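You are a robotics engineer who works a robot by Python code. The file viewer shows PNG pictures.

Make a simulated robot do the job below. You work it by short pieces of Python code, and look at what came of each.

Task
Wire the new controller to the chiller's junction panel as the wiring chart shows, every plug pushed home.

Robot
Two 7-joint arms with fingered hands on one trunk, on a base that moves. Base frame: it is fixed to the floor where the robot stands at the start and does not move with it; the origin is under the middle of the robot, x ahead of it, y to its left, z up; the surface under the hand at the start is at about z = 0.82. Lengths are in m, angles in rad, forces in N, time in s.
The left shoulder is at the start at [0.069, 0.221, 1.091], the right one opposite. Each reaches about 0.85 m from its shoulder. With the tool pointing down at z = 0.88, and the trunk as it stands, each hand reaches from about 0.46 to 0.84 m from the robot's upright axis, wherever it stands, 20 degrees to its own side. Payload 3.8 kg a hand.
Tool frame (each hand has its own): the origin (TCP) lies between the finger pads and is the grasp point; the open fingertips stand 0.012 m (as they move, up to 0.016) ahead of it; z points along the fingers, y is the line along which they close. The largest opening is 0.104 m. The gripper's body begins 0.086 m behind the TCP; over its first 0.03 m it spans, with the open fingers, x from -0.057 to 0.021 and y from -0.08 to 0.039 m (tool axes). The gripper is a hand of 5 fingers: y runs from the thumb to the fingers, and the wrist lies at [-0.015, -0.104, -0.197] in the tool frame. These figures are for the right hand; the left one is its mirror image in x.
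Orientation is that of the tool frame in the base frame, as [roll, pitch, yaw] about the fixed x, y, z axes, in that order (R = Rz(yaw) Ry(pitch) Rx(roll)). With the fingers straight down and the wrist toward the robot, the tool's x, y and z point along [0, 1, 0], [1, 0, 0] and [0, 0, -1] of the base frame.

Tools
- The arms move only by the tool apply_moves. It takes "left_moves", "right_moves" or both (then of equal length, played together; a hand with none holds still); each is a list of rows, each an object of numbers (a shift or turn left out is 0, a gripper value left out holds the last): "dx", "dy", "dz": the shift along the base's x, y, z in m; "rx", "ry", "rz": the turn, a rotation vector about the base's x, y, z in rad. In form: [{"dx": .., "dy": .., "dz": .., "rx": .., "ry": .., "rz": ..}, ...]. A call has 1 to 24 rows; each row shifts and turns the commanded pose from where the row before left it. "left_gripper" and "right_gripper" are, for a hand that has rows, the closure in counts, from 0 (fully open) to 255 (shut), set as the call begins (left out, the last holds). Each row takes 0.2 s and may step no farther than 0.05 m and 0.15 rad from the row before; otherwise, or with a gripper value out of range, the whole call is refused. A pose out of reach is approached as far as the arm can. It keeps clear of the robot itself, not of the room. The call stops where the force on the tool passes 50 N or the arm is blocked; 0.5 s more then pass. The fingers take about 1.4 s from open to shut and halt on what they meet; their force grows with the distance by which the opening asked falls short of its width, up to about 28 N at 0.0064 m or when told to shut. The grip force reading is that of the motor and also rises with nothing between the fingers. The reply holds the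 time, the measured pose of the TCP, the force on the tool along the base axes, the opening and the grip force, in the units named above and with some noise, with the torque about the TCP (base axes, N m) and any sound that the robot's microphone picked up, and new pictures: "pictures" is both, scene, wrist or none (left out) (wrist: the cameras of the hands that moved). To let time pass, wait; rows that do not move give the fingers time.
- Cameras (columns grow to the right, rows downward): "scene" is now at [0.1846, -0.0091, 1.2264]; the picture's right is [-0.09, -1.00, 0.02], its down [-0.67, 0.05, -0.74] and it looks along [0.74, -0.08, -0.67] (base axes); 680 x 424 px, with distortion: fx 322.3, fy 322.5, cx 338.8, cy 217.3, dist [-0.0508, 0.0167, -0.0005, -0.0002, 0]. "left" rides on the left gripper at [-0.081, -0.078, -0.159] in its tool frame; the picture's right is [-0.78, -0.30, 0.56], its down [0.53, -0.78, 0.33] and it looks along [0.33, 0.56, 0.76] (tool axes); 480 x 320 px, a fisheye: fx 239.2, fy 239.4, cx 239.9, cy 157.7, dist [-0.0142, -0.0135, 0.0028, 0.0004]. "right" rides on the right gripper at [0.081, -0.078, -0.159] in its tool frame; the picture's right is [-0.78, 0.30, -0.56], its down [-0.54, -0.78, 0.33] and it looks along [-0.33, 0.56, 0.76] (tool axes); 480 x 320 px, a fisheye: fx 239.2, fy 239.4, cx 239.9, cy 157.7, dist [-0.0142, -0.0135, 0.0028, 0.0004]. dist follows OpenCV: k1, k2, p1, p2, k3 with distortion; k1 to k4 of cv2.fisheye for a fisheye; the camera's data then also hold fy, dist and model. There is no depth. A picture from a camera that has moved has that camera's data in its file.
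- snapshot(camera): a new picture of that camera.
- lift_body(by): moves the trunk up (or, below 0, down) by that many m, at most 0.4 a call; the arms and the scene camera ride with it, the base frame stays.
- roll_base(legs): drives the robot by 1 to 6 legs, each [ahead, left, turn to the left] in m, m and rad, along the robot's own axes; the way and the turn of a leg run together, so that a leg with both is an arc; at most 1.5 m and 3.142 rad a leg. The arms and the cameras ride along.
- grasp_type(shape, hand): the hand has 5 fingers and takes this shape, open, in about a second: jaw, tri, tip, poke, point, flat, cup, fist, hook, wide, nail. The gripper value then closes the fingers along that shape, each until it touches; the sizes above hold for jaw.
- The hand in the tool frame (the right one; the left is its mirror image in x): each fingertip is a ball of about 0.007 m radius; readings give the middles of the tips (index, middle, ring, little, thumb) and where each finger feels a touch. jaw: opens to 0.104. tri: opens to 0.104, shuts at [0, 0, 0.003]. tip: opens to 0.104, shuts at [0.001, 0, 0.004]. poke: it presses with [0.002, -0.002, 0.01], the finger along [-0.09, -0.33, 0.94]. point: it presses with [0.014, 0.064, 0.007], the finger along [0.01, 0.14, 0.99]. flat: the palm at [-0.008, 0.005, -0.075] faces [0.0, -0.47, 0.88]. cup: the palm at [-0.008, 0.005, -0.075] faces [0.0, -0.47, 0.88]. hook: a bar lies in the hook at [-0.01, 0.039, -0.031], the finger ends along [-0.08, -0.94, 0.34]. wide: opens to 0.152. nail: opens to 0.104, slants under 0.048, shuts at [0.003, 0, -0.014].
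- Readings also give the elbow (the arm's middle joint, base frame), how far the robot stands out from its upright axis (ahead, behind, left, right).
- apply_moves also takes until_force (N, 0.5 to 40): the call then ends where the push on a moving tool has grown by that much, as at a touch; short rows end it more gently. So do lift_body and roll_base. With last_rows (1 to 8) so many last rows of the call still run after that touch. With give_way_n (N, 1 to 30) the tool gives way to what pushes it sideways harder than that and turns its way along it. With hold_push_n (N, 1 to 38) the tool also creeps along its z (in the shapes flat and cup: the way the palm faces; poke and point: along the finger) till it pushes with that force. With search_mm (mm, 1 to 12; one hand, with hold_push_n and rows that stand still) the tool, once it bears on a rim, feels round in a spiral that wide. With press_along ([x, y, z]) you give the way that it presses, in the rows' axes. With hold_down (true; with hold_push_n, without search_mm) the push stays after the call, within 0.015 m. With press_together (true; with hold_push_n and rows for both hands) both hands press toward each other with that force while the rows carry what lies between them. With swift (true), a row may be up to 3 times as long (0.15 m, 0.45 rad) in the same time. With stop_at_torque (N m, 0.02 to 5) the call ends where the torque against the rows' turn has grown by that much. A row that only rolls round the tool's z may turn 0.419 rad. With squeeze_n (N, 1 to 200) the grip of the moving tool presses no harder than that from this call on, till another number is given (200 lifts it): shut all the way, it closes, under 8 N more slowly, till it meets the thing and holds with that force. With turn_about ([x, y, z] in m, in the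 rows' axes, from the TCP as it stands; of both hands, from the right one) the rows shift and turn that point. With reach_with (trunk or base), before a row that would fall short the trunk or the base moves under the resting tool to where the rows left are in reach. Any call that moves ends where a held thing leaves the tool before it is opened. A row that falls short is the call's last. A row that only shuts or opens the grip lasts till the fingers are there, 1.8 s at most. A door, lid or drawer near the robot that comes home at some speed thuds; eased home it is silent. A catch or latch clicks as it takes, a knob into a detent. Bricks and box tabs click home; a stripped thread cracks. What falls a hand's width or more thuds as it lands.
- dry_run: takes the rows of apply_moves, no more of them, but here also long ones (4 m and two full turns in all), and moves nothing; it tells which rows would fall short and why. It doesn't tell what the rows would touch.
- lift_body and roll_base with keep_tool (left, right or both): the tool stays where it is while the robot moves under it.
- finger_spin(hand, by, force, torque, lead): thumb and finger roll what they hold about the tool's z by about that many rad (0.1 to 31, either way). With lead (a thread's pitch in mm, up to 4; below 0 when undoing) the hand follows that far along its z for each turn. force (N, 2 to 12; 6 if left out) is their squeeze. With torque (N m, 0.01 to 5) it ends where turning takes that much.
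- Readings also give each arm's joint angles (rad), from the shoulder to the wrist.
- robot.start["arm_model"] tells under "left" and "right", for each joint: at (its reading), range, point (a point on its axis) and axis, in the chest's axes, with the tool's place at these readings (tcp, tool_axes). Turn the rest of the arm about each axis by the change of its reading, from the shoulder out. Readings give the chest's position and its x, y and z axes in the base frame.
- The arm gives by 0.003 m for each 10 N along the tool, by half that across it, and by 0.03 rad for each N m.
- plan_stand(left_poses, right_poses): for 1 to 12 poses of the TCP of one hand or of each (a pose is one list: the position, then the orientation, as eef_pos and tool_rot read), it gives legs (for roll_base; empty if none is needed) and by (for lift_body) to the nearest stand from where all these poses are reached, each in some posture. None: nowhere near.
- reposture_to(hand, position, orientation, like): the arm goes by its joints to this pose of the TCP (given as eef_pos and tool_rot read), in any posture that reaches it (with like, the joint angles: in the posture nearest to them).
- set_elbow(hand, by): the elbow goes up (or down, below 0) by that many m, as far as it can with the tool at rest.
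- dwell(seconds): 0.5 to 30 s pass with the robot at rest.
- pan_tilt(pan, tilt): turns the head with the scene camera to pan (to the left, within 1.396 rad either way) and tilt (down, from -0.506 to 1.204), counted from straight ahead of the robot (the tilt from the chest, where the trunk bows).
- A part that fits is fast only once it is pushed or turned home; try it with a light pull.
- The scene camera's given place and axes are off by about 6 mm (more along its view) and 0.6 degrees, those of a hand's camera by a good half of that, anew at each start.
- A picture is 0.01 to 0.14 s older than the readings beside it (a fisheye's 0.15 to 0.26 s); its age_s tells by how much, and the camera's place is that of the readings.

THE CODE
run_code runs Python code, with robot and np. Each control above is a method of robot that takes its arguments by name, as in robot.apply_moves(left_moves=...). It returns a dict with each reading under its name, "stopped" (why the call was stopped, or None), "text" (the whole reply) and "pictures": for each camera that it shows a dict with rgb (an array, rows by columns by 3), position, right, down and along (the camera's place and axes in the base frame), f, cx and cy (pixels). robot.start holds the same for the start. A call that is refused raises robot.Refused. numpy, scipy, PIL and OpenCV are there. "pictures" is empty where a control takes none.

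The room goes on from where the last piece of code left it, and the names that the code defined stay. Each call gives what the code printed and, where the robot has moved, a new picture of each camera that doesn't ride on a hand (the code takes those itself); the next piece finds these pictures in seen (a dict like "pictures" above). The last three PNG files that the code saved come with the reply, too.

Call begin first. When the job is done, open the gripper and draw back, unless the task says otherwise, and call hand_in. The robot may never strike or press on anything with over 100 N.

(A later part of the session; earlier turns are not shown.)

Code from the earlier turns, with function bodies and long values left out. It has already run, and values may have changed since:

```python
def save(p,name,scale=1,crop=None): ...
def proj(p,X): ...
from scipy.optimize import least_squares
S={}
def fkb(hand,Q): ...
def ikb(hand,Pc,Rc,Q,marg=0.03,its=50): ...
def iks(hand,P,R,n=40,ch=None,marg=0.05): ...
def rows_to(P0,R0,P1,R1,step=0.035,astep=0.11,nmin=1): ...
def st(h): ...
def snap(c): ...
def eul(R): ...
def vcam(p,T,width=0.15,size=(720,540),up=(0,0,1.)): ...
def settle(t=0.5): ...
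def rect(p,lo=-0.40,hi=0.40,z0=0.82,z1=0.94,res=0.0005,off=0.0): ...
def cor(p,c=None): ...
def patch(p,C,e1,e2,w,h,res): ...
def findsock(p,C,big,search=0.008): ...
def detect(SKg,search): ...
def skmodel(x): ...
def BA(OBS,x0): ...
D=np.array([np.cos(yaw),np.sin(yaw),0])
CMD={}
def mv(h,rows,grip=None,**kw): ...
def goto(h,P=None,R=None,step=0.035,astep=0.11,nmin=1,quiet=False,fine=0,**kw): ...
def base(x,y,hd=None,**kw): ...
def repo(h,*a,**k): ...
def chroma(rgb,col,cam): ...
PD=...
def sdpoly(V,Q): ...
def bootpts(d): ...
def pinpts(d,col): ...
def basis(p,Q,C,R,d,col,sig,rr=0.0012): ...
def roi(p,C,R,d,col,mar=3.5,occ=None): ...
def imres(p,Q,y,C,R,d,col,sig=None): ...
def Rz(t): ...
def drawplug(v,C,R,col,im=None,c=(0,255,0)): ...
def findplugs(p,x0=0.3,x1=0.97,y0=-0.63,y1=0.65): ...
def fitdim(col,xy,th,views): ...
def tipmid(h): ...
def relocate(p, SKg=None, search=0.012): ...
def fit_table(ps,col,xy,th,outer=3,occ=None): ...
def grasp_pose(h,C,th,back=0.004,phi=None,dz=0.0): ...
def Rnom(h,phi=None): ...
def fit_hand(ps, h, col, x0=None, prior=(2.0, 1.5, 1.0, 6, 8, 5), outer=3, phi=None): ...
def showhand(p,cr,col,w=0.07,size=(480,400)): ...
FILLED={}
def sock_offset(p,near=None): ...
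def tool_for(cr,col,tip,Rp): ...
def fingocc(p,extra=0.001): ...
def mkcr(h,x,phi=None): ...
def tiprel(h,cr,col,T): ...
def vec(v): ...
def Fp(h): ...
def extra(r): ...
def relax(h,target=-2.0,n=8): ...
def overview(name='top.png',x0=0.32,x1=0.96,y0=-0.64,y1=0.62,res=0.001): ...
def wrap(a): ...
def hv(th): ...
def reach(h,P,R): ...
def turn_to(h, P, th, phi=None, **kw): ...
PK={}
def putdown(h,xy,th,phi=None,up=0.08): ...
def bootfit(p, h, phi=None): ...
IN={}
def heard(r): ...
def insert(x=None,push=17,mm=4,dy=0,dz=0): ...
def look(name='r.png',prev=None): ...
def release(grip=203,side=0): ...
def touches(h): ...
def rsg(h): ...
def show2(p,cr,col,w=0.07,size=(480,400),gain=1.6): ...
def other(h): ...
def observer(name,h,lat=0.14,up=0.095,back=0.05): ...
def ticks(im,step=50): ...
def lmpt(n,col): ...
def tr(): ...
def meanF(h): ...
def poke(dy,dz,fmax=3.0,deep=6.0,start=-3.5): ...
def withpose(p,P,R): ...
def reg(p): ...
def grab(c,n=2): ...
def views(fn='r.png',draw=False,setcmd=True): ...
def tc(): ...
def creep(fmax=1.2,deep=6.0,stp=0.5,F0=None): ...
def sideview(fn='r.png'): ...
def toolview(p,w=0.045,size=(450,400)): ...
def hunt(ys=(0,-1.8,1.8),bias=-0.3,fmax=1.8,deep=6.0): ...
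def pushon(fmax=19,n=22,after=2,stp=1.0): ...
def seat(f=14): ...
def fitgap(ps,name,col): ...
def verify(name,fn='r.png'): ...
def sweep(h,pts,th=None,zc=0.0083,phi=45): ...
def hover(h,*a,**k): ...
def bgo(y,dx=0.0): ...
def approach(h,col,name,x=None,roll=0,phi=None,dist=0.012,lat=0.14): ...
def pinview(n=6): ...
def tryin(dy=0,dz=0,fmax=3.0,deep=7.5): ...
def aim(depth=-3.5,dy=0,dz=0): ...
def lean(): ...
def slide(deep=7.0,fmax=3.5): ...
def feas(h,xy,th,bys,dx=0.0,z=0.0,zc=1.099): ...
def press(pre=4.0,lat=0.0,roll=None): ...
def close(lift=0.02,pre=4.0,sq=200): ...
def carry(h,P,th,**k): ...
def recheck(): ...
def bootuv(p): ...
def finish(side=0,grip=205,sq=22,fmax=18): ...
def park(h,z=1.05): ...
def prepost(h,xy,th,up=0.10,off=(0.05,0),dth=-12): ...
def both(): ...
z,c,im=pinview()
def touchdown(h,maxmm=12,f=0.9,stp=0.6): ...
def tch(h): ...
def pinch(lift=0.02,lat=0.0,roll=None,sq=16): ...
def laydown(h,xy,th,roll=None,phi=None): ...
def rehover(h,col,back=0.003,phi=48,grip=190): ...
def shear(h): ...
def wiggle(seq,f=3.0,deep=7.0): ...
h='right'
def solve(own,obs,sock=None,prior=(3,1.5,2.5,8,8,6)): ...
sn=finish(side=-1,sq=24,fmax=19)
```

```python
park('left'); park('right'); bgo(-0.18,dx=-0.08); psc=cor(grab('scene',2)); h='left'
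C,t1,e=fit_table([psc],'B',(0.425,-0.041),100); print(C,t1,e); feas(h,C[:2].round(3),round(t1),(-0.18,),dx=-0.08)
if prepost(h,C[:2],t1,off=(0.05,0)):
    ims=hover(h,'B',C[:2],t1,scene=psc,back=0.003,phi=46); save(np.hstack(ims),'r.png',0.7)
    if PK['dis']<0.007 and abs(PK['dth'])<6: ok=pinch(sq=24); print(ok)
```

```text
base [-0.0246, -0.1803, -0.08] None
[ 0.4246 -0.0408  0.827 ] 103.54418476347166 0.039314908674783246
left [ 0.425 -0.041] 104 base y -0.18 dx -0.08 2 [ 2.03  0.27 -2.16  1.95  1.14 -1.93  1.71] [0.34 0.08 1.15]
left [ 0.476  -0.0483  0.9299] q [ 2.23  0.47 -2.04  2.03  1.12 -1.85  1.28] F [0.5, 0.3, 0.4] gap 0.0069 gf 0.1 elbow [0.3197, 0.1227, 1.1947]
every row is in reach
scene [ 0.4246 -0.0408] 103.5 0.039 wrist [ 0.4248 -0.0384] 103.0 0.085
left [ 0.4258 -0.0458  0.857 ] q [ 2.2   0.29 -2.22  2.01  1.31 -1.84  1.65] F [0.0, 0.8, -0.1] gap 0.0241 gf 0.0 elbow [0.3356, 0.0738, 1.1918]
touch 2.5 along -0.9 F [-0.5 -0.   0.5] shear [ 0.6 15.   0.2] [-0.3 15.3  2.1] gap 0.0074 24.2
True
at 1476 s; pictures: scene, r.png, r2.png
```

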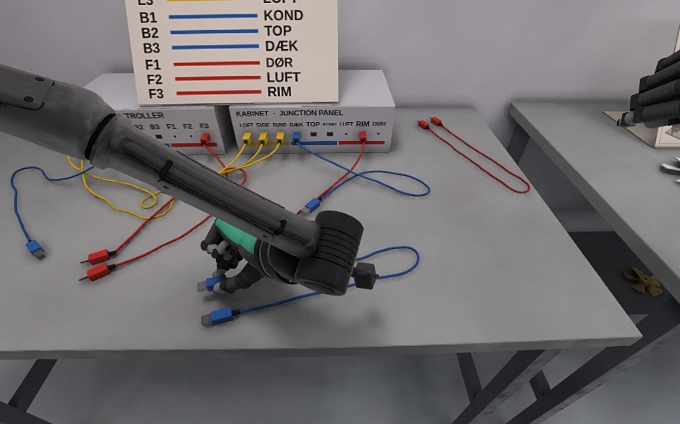

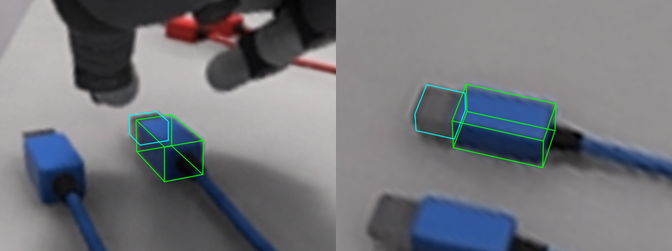

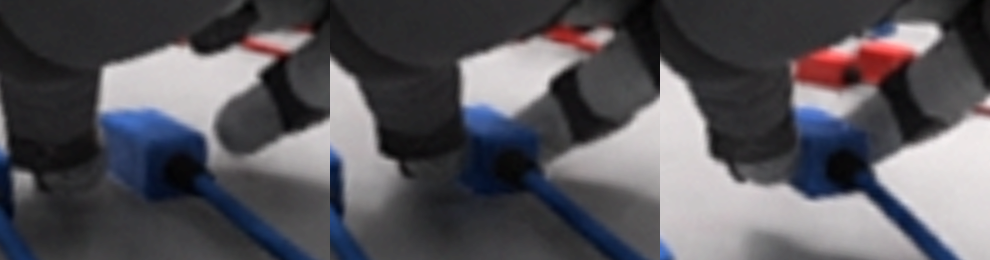

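```python
import inspect
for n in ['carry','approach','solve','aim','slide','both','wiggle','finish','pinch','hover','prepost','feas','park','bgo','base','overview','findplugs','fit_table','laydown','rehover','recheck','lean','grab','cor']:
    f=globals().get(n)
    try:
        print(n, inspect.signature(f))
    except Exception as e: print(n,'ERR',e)
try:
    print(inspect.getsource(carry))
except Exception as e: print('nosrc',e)
print(FILLED, PK, h)
from PIL import Image
im=robot.snapshot('scene')['pictures']['scene']['rgb']
Image.fromarray(im).resize((1360,848)).save('s.png')
```

```text
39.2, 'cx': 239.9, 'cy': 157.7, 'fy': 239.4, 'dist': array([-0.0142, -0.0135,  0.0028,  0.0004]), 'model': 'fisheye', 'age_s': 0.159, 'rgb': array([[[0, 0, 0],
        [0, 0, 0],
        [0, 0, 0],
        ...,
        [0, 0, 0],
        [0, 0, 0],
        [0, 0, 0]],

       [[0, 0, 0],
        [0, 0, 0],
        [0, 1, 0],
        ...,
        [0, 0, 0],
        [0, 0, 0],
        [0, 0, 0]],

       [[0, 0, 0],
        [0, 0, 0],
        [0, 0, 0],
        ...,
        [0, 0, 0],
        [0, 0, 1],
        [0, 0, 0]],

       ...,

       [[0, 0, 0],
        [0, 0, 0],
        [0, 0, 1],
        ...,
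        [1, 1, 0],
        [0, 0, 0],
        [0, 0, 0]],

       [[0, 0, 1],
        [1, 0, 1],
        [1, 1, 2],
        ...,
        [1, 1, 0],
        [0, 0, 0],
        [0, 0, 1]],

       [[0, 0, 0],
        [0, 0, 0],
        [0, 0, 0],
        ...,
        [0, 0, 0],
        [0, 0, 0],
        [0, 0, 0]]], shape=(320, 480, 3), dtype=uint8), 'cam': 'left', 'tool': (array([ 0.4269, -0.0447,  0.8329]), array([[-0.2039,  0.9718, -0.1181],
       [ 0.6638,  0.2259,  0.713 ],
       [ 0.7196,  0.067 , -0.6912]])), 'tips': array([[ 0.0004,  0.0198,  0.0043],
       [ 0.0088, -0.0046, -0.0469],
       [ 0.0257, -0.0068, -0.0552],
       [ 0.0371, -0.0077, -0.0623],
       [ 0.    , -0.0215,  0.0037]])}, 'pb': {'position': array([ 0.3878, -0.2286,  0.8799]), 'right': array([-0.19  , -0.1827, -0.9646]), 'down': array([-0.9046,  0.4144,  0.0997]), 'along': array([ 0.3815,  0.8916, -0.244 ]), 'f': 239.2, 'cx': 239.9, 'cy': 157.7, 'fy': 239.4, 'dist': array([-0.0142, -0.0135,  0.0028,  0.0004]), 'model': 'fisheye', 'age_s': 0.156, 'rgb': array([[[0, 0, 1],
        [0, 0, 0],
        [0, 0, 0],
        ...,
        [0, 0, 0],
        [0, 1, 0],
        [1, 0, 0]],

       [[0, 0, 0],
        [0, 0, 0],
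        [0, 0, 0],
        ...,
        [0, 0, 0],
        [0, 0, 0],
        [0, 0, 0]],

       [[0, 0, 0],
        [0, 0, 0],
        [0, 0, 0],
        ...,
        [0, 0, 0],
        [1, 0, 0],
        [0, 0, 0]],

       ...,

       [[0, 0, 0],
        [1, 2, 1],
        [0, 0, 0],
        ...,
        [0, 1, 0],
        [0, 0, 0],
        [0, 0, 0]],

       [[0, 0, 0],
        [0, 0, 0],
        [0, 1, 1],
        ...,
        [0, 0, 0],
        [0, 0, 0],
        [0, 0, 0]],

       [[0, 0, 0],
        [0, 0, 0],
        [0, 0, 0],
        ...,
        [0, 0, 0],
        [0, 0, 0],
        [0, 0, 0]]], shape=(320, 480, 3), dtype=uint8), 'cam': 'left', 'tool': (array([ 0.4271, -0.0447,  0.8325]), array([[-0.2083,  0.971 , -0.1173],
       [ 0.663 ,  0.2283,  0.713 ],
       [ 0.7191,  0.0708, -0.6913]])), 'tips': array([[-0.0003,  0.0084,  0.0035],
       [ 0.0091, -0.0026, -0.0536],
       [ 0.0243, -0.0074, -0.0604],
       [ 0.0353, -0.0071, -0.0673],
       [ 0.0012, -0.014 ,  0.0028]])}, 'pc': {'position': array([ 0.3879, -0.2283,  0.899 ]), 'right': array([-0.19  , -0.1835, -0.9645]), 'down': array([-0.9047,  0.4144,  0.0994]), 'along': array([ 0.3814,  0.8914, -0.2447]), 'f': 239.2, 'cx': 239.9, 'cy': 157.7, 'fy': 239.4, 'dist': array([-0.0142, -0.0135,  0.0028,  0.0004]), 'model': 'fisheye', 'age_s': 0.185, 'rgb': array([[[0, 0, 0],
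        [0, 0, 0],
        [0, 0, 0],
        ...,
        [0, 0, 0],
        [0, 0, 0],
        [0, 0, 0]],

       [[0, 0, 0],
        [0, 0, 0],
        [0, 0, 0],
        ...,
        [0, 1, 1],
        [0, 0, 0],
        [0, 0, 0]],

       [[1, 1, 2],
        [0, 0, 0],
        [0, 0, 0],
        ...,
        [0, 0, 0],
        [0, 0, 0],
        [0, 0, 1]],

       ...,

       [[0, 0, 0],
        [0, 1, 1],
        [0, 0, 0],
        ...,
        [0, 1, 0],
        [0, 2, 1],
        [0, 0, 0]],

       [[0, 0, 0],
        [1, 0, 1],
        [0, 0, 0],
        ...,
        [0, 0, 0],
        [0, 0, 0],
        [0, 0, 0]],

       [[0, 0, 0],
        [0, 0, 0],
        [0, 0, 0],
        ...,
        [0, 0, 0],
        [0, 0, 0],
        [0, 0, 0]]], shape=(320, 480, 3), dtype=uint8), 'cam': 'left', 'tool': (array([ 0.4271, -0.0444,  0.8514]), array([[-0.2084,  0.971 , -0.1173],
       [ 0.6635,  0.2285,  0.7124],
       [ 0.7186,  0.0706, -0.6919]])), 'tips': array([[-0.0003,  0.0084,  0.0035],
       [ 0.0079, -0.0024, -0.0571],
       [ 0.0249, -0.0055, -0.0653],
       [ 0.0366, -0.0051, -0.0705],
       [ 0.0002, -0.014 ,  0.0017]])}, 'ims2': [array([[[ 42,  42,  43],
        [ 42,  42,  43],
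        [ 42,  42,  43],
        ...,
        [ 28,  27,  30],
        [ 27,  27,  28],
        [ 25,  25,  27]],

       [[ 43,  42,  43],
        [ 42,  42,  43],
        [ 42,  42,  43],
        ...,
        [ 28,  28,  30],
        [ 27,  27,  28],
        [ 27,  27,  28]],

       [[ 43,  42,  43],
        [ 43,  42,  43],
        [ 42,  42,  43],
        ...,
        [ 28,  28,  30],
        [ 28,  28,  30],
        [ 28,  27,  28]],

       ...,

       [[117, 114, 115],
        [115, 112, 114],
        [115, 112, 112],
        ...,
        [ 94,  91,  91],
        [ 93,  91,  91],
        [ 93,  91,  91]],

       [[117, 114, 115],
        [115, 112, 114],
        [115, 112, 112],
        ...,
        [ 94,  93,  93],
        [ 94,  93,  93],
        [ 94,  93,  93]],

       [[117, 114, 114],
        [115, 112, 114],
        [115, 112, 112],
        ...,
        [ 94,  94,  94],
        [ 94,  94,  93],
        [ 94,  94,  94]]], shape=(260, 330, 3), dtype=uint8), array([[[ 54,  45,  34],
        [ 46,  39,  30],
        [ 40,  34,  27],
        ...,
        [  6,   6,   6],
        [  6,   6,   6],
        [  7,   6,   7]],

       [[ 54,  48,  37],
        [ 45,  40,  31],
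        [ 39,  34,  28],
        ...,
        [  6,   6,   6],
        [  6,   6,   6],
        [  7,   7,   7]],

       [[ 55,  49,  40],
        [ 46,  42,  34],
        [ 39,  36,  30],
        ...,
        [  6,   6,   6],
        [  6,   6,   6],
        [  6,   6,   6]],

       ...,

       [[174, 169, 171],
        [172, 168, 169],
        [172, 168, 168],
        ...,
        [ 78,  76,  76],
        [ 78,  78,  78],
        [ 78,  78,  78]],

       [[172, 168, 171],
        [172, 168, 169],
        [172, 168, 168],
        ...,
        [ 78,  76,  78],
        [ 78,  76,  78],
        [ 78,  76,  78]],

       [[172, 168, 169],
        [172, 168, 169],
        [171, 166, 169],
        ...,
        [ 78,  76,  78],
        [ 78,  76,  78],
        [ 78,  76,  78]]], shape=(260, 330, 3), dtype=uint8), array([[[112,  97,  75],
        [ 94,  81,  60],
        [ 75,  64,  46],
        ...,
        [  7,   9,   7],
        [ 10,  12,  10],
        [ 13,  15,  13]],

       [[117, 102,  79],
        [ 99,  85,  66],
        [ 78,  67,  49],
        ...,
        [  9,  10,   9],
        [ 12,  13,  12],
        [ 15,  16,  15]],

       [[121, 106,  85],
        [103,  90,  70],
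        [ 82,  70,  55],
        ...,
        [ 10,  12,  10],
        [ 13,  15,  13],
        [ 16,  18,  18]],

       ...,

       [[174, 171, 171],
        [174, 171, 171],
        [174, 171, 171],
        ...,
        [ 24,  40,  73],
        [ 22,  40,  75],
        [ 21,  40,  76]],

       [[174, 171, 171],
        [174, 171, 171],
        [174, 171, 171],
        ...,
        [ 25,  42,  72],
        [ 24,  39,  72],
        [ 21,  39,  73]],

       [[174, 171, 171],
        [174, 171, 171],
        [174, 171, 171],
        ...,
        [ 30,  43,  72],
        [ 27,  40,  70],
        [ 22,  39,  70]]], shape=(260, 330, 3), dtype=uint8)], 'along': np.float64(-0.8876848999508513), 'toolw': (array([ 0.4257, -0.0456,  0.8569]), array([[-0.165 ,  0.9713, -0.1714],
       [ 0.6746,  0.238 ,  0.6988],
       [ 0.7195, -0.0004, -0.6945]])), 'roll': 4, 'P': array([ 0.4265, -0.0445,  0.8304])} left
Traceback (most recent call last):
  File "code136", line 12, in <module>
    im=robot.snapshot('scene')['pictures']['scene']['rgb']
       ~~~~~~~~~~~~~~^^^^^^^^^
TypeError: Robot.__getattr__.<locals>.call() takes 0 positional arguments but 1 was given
at 1476 s; pictures: none, as the robot has not moved
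```

```python
print(FILLED, list(PK.keys()), h)
im=robot.snapshot(camera='scene')['pictures']['scene']['rgb']
Image.fromarray(im).resize((1360,848)).save('s.png')
```

```text
{'SIDE': 'Y', 'L1': 'Y', 'RIM': 'R', 'F3': 'R', 'BUND': 'Y', 'L2': 'Y', 'L3': 'Y', 'LOFT': 'Y', 'DAEK': 'B', 'B1': 'B'} ['h', 'col', 'C', 'th', 'rev', 'phi', 'back', 'dis', 'dth', 'ims', 'xa', 'pa', 'pb', 'pc', 'ims2', 'along', 'toolw', 'roll', 'P'] left
at 1476 s; pictures: s.png
```

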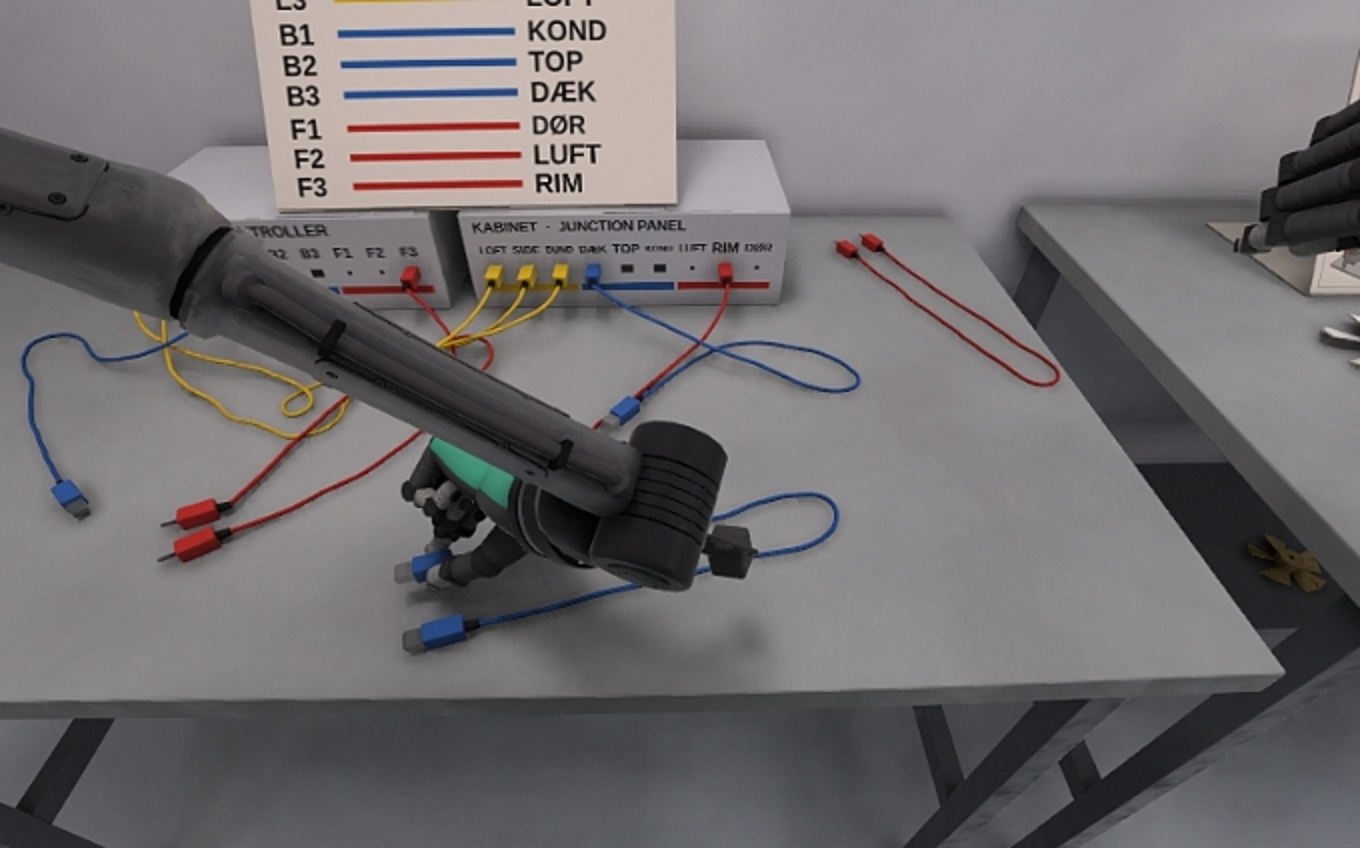

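```python
h='left'; CMD.clear()
ok=carry(h,[0.46,-0.04,0.90],100,phi=46) and carry(h,[0.52,-0.02,0.94],85,phi=46) and carry(h,[0.58,0.05,0.96],55,phi=46) and carry(h,[0.62,0.10,0.96],15,phi=46)
st(h); print(shear(h))
```

```text
carry [ 0.4597 -0.0393  0.9025] [-0.2 -0.8  0. ] 0.0074 None
carry [ 0.5192 -0.0218  0.9394] [-0.   0.2 -0.6] 0.0074 None
carry [0.5793 0.0493 0.9618] [-0.2 -0.   0.3] 0.0074 None
carry [0.6208 0.1011 0.9615] [-0.5 -0.1  0.6] 0.0074 None
left [0.6208 0.1011 0.9615] q [ 2.33  1.35 -2.13  1.83  1.71 -0.54 -1.09] F [-0.5, -0.1, 0.6] gap 0.0074 gf 24.3 elbow [0.1649, 0.3081, 1.1209]
[-0.1 14.5  0.6]
at 1492 s; pictures: scene
```

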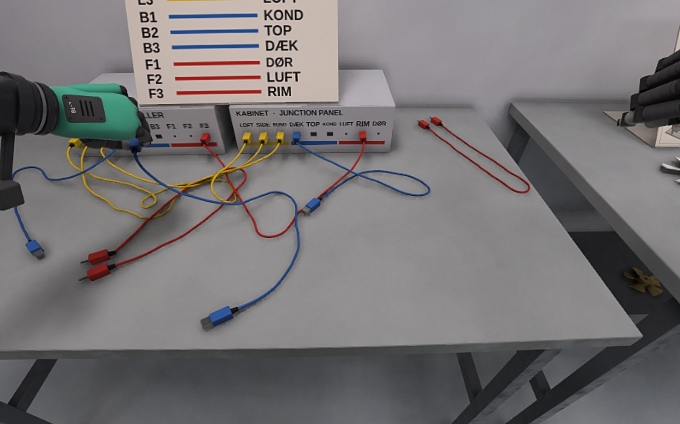

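```python
base(0.06+0.049*0.10,0.10,keep_tool='left'); st('left'); print(shear('left'))
approach('left','B','B2',[PK['along']-1.5,1.5,-2,5,0,0],roll=0,dist=0.010,phi=46)
print(lean(), tc())
```

```text
base [0.064, 0.0985, -0.045] None
left [0.6208 0.0994 0.9624] q [ 2.21  0.69 -1.94  2.12  0.83 -0.83  0.3 ] F [-0.1, -0.6, -0.2] gap 0.0076 gf 24.0 elbow [0.3786, 0.4771, 1.1829]
[ 0.5 14.9  1.2]
left [0.771  0.1969 0.8765] q [ 1.76  0.8  -1.78  1.43  2.13 -0.37 -1.59] F [-0.4, -0.4, 0.0] gap 0.0074 gf 24.4 elbow [0.3808, 0.4988, 1.0824]
own [ 0.3  0.3 -0.2] ['F2'] 0.01 obs [ 0.3  0.2 -0.7] 3 0.06 tip [-10.2   1.9   0.3]
46.14149713856002 [-10.2093   1.9006   0.2501]
at 1509 s; pictures: scene, r.png
```

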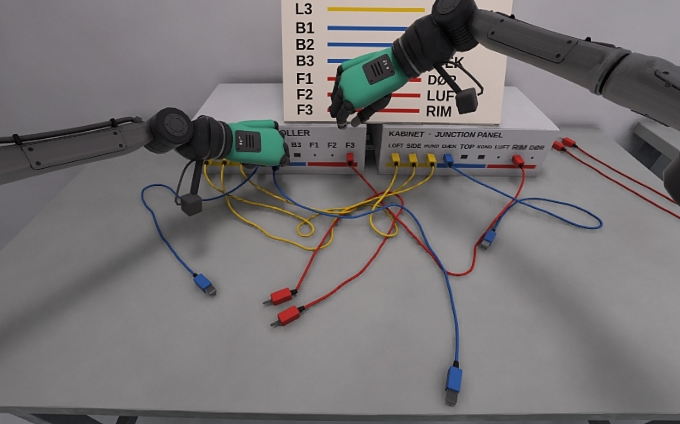

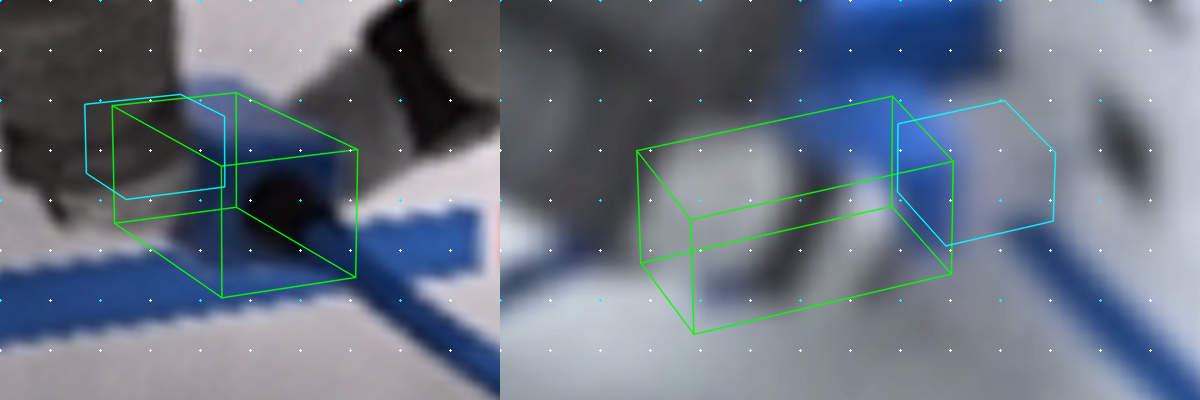

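```python
print(PD['B'])
a=IN['v'][0]['rgb']; b=IN['v'][1]['rgb']
im=np.hstack([np.clip((a/255.)**0.6*270,0,255),np.clip((b/255.)**0.9*255,0,255)]).astype(np.uint8)
save(ticks(im) if len(inspect.signature(ticks).parameters)==1 else im,'r.png')
```

```text
{'L': 0.0277, 'W': 0.0145, 'H': 0.013, 'pl': 0.012, 'pw': 0.0117, 'ph': 0.008}
at 1509 s; pictures: r.png
```

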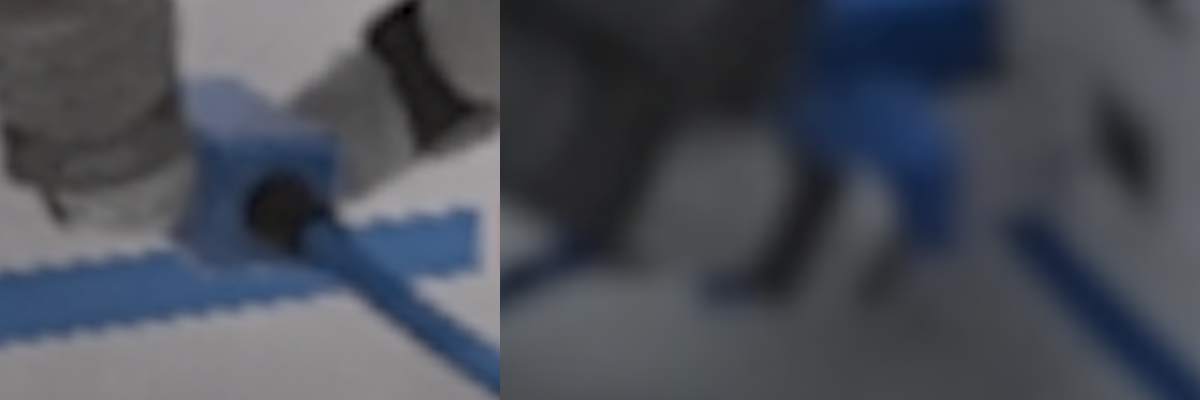

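```python
solve({'blt':(208,148),'brt':(335,132),'bld':(208,268),'brd':(335,253,9),'frt':(236,79),'base':(270,200,8)},{'flt':(905,84,9),'frt':(957,140,8),'frd':(951,252),'brd':(700,302,10)})
IN['dip']=0
recheck()
```

```text
x [-1.3  1.7 -0.1  4.8  0.6 -3.   0.   0.1  0.2] max res 0.8 tip [-9.2  1.   2.1]
own [ 0.5  0.8 -0.8] ['F2'] 0.01 obs [-0.2  0.1 -0.7] 2 0.05 tip [-5.4 -0.7  0.5]
pin z -6.8 contrast 5 lean 46.6
at 1511 s; pictures: scene, r.png
```

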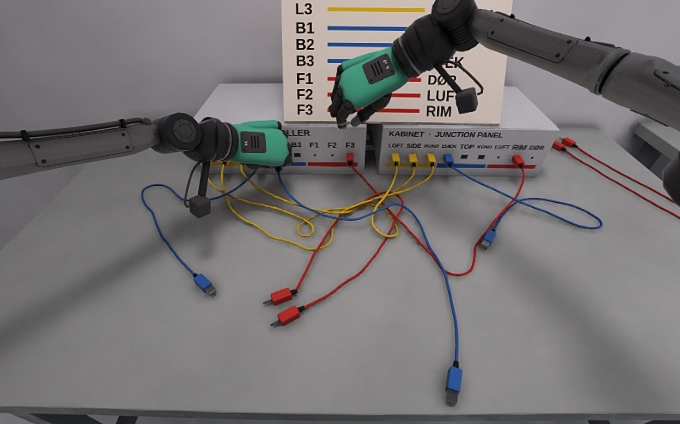

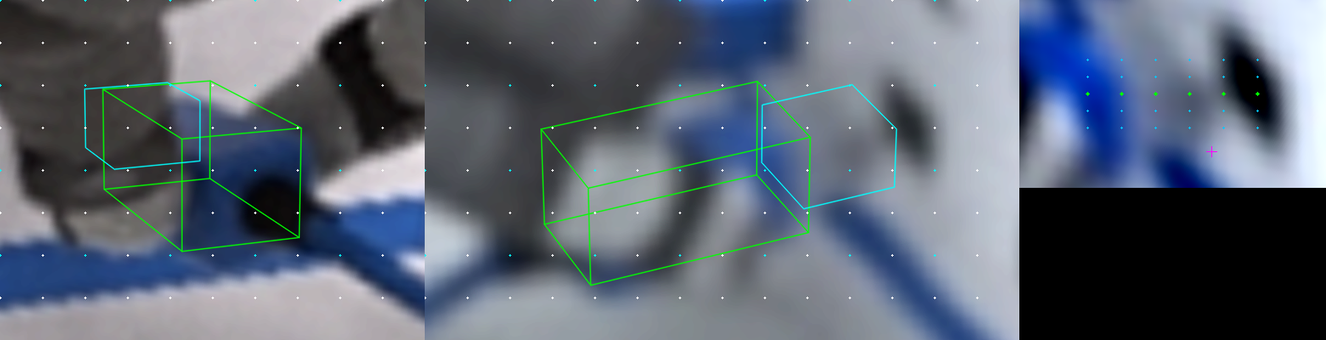

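```python
views(draw=True,setcmd=False)
a=IN['v'][0]['rgb']; b=IN['v'][1]['rgb']
im0=np.array(Image.open('r.png'))
b2=np.clip((b-np.percentile(b,1))/(np.percentile(b,99)-np.percentile(b,1))*255,0,255)
im=np.hstack([np.clip((a/255.)**0.6*300,0,255),b2]).astype(np.uint8)
save(np.vstack([im0,im]),'r.png')
```

```text
own [ 0.5  0.8 -0.9] ['F2'] 0.01 obs [-0.2  0.1 -0.6] 2 0.05 tip [-5.4 -0.7  0.5]
at 1512 s; pictures: scene, r.png
```

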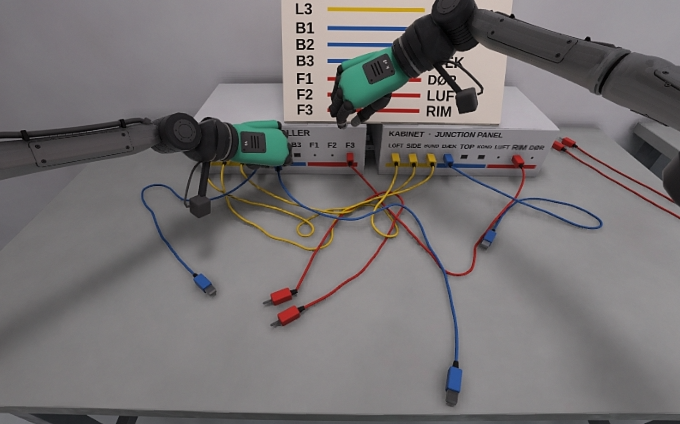

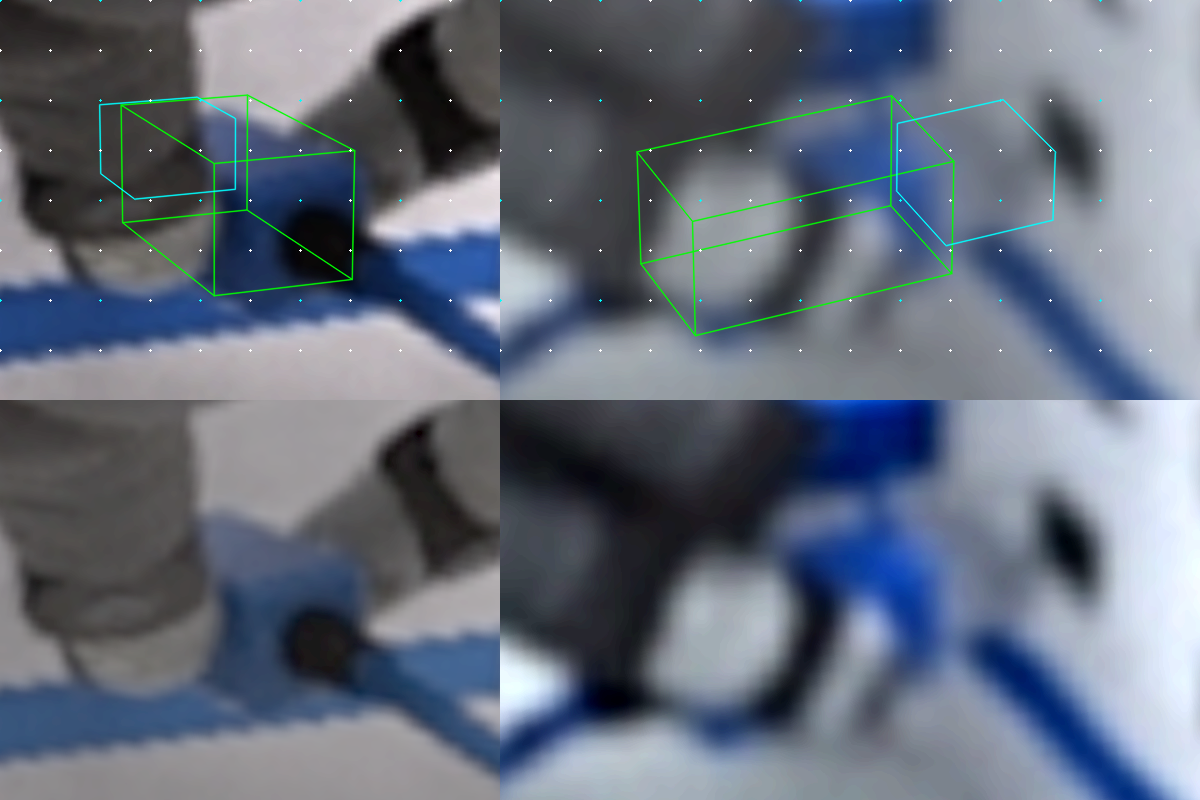

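```python
r=mv('left',[{},{},{}]); print(r['text'][:1500]); print(shear('left'))
p=cor(grab('left',2)); q=cor(grab('right',2))
save(np.hstack([np.clip(vcam(p,p['tool'][0],0.16,(600,450))['rgb']*1.4,0,255),np.clip(vcam(q,p['tool'][0],0.16,(600,450))['rgb']*1.5,0,255)]).astype(np.uint8),'r.png')
```

```text
clock: 1512.2
left_eef_pos: [0.7751, 0.194, 0.8757]
left_tool_rot: [3.028, -0.807, 0.081]
left_contact_force: [0.3, 0.0, -0.9]
left_mean force: [0.14, -0.35, -0.03]
left_torque: [-0.01, 0.01, 0.03]
left_finger_gap: 0.0072
left_finger_force: 23.8
left_shape: tip
left_fingertips: [[-0.0003, 0.0084, 0.0035], [0.0079, -0.0024, -0.0571], [0.0257, -0.0046, -0.0656], [0.0366, -0.0051, -0.0705], [-0.001, -0.0143, 0.0025]]
left_touch: [[-0.0007, 0.0054, 0.0041], -, -, -, [-0.0018, -0.0086, 0.0035]]
left_joint angles: [1.824, 0.771, -1.873, 1.445, 2.051, -0.29, -1.449]
left_elbow: [0.3841, 0.4921, 1.0966]
right_eef_pos: [0.7576, 0.0579, 0.966]
right_tool_rot: [3.138, 0.612, -2.757]
right_contact_force: [0.7, 0.6, 0.0]
right_mean force: [0.09, -0.1, -0.07]
right_torque: [-0.01, 0.01, -0.01]
right_finger_gap: 0.0076
right_finger_force: 0.0
right_shape: tip
right_fingertips: [[0.0004, 0.011, 0.004], [-0.0091, -0.0036, -0.047], [-0.025, -0.0069, -0.0559], [-0.0363, -0.0074, -0.0628], [-0.0004, -0.0116, 0.0028]]
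right_joint angles: [1.878, 0.354, -1.635, 0.901, 2.351, -1.052, -1.848]
right_elbow: [0.4028, -0.2098, 1.1197]
left joints allow a turn about the tool's z of: [2.967, -1.222]
trunk travel left (down, up): [-0.174, 0.283]
robot x, y, heading: [0.064, 0.0984, -0.045]
stands out: [0.719, 0.387, 0.479, 0.362]
chest position: [0.0949, 0.1019, 1.1011]
chest axes: [[0.978, -0.0461, -0.2033], [0.0471, 0.9989, 0.0], [0.2031, -0.0095, 0.9791]]
head pan, tilt: [0.0, 0.55]
[ 0.6 14.9  3.5]
at 1513 s; pictures: scene, r.png
```

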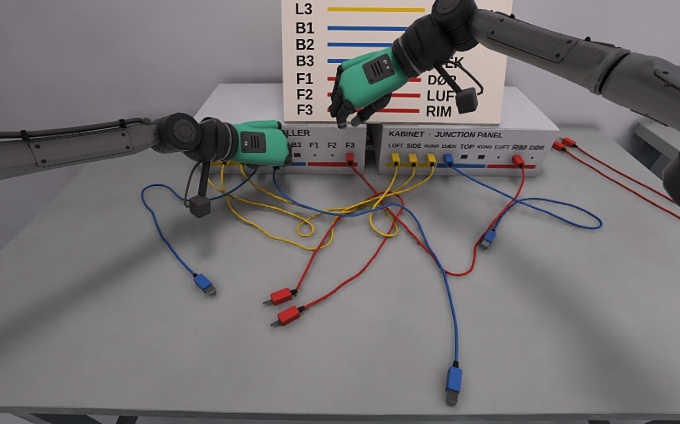

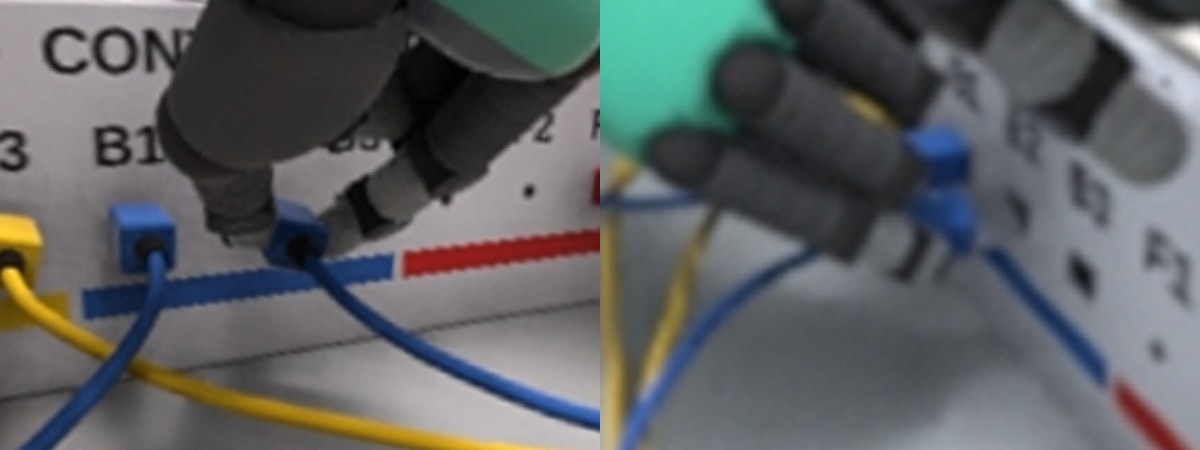

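```python
views(draw=True,setcmd=False)
solve({'blt':(238,187),'brt':(362,165),'bld':(248,315),'brd':(368,292,9),'frt':(235,113),'base':(305,240,8)},{'flt':(880,110,9),'frt':(942,165,8),'frd':(940,272),'brd':(712,346,10)})
recheck(); print(shear('left'),S['left_fingertips'][4])
```

```text
own [ 0.5  0.8 -0.9] ['F2'] 0.01 obs [-0.2  0.1 -0.6] 2 0.05 tip [-5.4 -0.7  0.5]
x [-2.4  1.5 -1.8  1.9  0.4  3.2  0.5  0.2  0.3] max res 1.0 tip [-6.2  1.8 -1.1]
own [0. 0. 0.] [] 0 obs [-0.2  0.1 -0.6] 2 0.05 tip [-6.1 -1.9 -0.2]
pin z 4.7 contrast 10 lean 46.3
[ 1.6 14.5  1.1] [0.0046, -0.0146, 0.0015]
at 1517 s; pictures: scene, r.png
```

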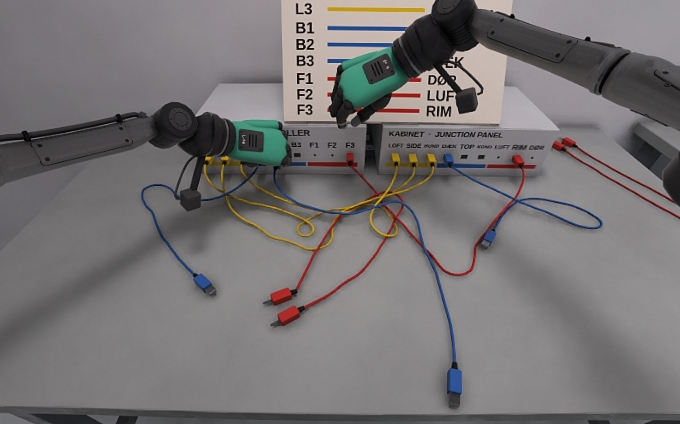

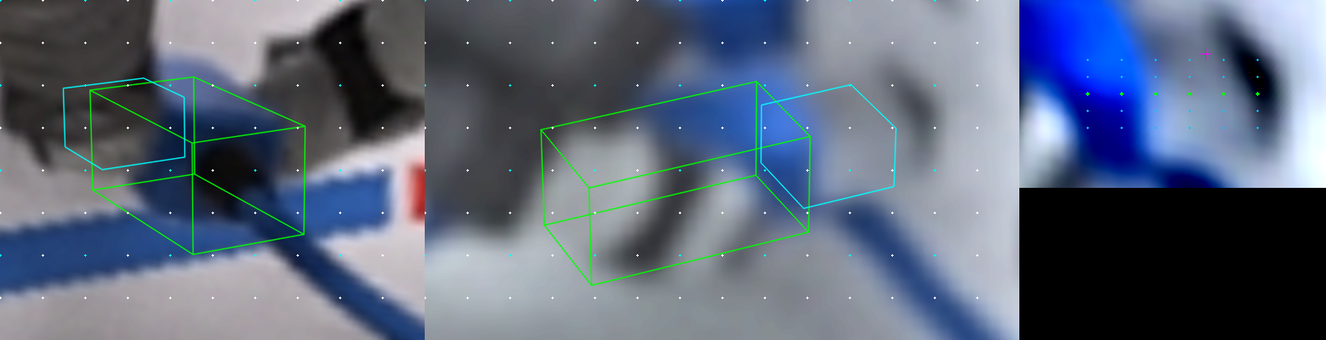

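```python
ims=[]
for k in range(4):
    r=mv('left',[{},{},{}]); p=cor(grab('left',2)); print(S['left_fingertips'][0],S['left_fingertips'][4],shear('left'),S['left_finger_force'],S['left_finger_gap'],Fp('left'))
    ims.append(np.clip(vcam(p,p['tool'][0],0.06,(330,260))['rgb']*1.5,0,255).astype(np.uint8))
save(np.hstack(ims),'r.png')
```

```text
[-0.0011, 0.009, 0.004] [0.0028, -0.0144, 0.0016] [-1.6 14.7  0. ] 23.5 0.0071 [ 0.1 -0.3  0.2]
[-0.0011, 0.009, 0.004] [-0.0022, -0.0136, 0.0033] [-1.  15.   0.7] 23.7 0.0072 [0.4 0.2 0.5]
[-0.0011, 0.009, 0.004] [0.0006, -0.0148, 0.0016] [-0.5 14.4  1.5] 24.1 0.0082 [-0.   0.2  0.4]
[-0.0011, 0.009, 0.004] [0.0006, -0.0148, 0.0016] [-0.4 15.1  0.5] 24.6 0.0082 [-0.2  0.6 -0.1]
at 1522 s; pictures: scene, r.png
```

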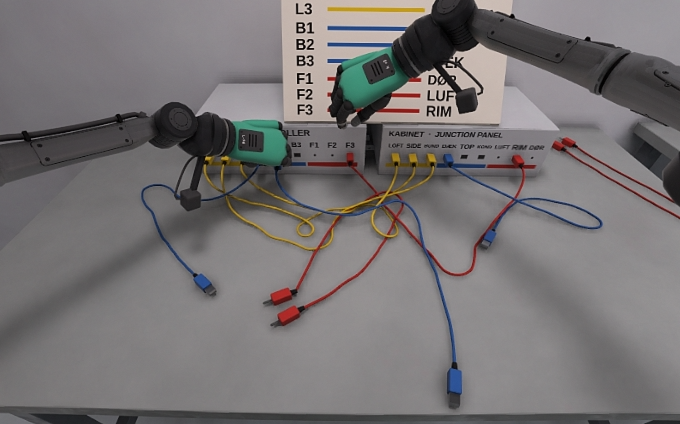

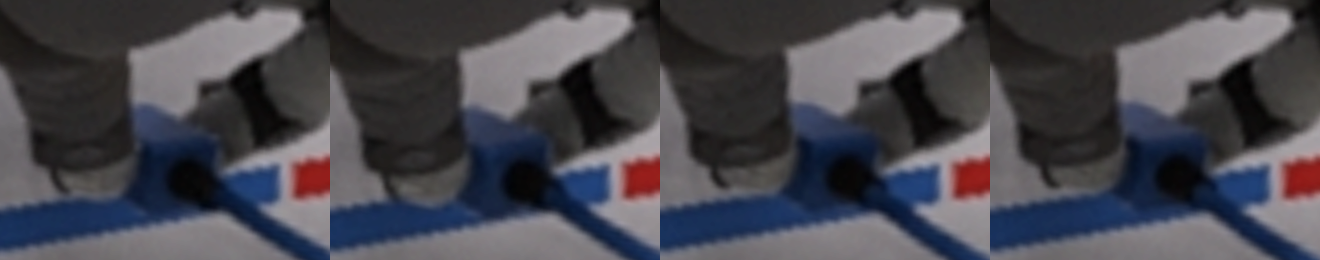

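```python
def watch(h,n=8):
    o=[]
    for k in range(n):
        mv(h,[{}]); o.append('%.1f'%(S[h+'_fingertips'][4][0]*1e3))
    print('thumb x',' '.join(o),'gf',S[h+'_finger_force'],'gap',S[h+'_finger_gap'],shear(h))
watch('left',8)
mv('left',[{},{}],grip=255,squeeze_n=20); watch('left',10)
p=cor(grab('left',2)); save(np.clip(vcam(p,p['tool'][0],0.06,(330,260))['rgb']*1.5,0,255).astype(np.uint8),'r.png')
```

```text
thumb x 0.6 0.6 0.6 0.6 0.6 0.6 0.6 0.6 gf 24.1 gap 0.0082 [-0.2 15.7  1.6]
thumb x 3.0 2.1 1.0 1.0 -0.3 -2.9 -2.9 -2.8 -2.8 -2.8 gf 19.7 gap 0.0076 [-0.4 14.8  2. ]
at 1530 s; pictures: scene, r.png
```

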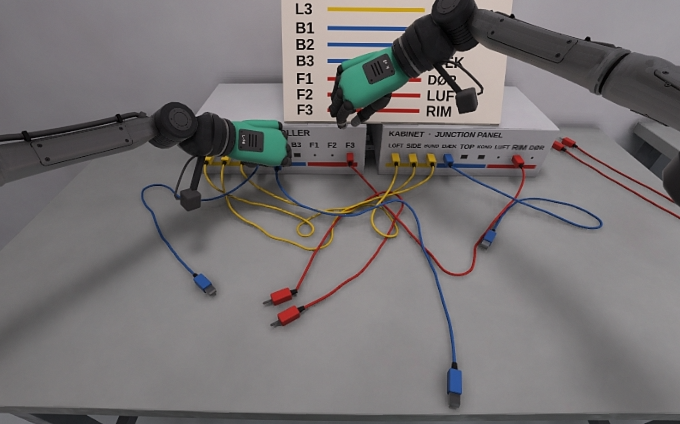

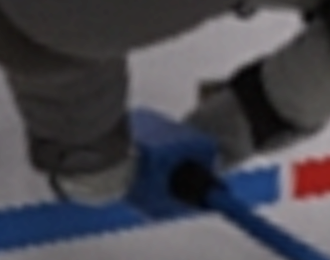

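```python
def views2(setcmd=False):
    views(draw=True,setcmd=setcmd)
    a=IN['v'][0]['rgb']; b=IN['v'][1]['rgb']
    im0=np.array(Image.open('r.png'))
    b2=np.clip((b-np.percentile(b,1))/(np.percentile(b,99)-np.percentile(b,1))*255,0,255)
    im=np.hstack([np.clip((a/255.)**0.6*300,0,255),b2]).astype(np.uint8)
    save(np.vstack([im0,im]),'r.png')
watch('left',4); views2(True)
```

```text
thumb x -0.9 -0.9 -0.9 -0.9 gf 20.2 gap 0.0076 [ 0.3 15.3  0.9]
own [0. 0. 0.] [] 0 obs [-0.2  0.1 -0.6] 2 0.05 tip [-6.2 -1.8 -0.3]
at 1533 s; pictures: scene, r.png
```

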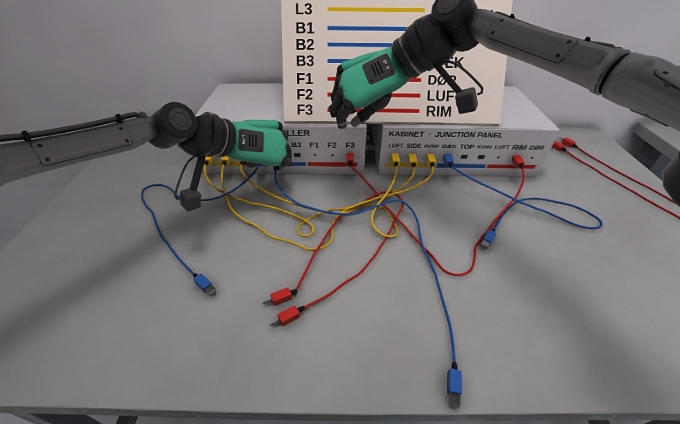

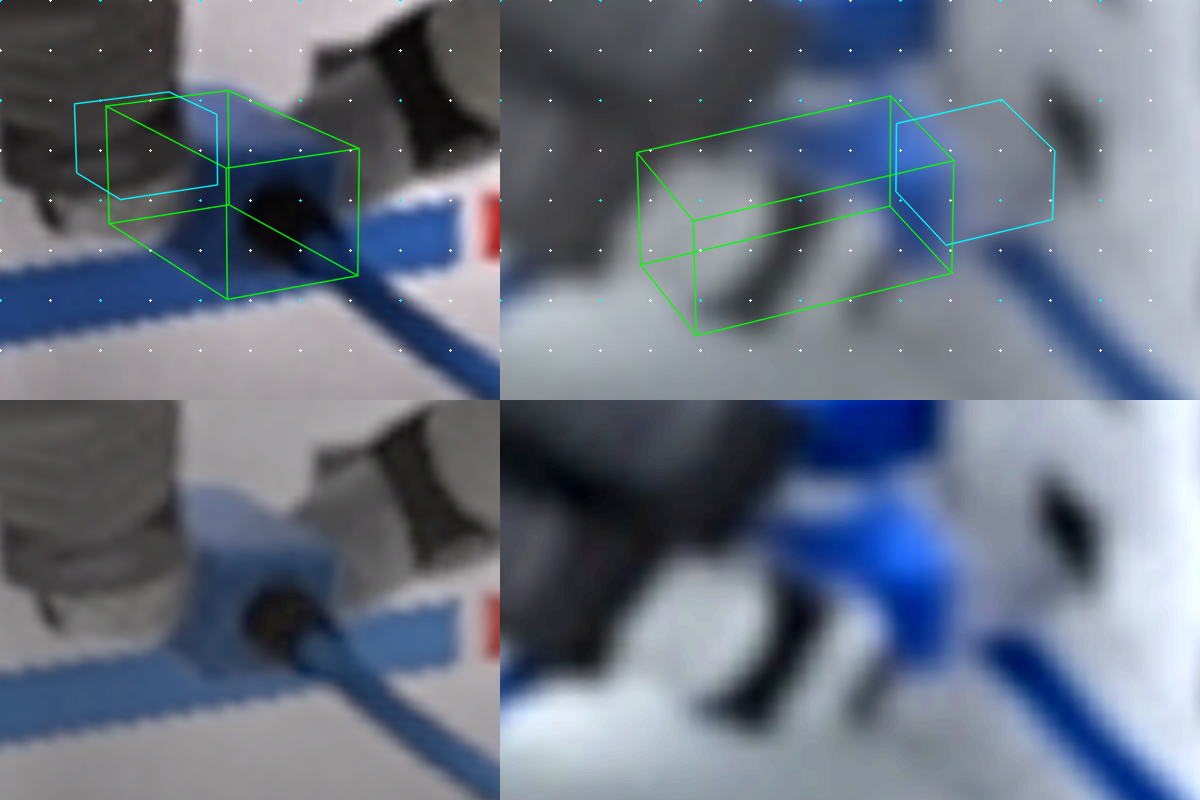

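```python
solve({'blt':(212,162),'brt':(338,143),'bld':(208,280),'brd':(338,265,9),'frt':(232,85),'base':(272,212,8)},{'flt':(892,85,9),'frt':(955,150,8),'frd':(950,268),'brd':(700,318,10)})
aim(-4,0,0); slide(6.5,3.0); both()
```

```text
x [-1.4  1.9 -0.8  2.6  0.1 -0.7 -0.3  0.   0. ] max res 1.0 tip [-5.5 -3.2  0.9]
slide -2.0:-0.2 -0.0:0.7 1.3:2.8 2.5:4.3 F [-4.3  0.3 -0.3] 20.3
own [-0.6 -0.4 -0.5] ['F2'] 0.01 obs [-0.2  0.6 -0.1] 2 0.05 tip [2.5 0.  0. ]
at 1540 s; pictures: scene, r.png
```

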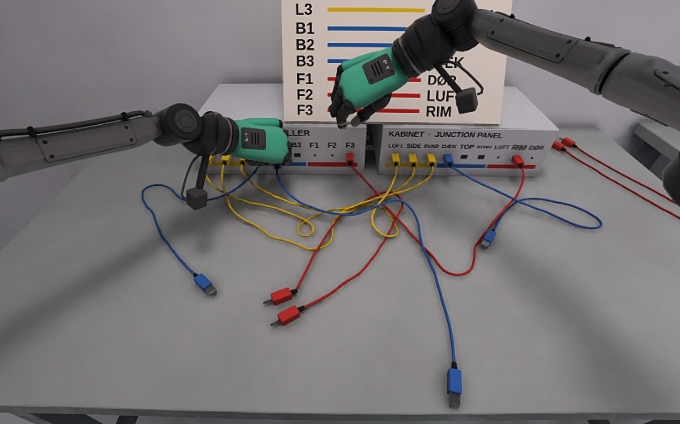

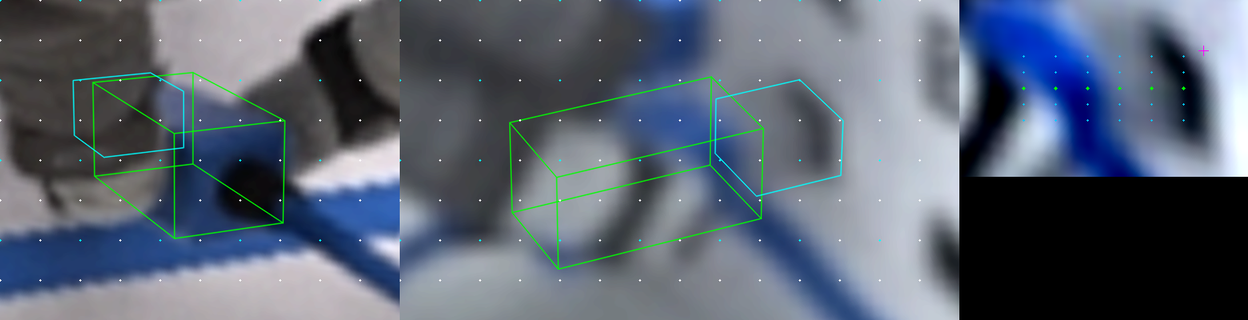

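```python
mv('left',[vec(-D*0.0008)])
ok=wiggle([(-0.7,0,0),(-1.4,0,0),(-2.0,0,0),(-1.4,0.7,0),(-1.4,-0.7,0),(-0.7,-0.7,0)],deep=7.5); print(ok); both()
```

```text
[-0.7, 0.0, 0.0] d1.7 F[-4.   0.5 -0.1]
[-1.4, 0.0, 0.0] d1.7 F[-4.9  0.4 -0.1]
[-2.0, 0.0, 0.0] d1.7 F[-4.9  1.  -0.3]
[-1.4, 0.7, 0.0] d1.7 F[-3.9  0.7 -0.8]
[-1.4, -0.7, 0.0] d1.7 F[-4.6  0.6 -0.3]
[-0.7, -0.7, 0.0] d1.7 F[-5.4  0.7  0.1]
False
own [ 0.1  0.2 -0.1] ['F2'] 0.0 obs [-0.   0.7 -0.3] 3 0.06 tip [ 1.7 -0.7 -0.7]
at 1547 s; pictures: scene, r.png
```

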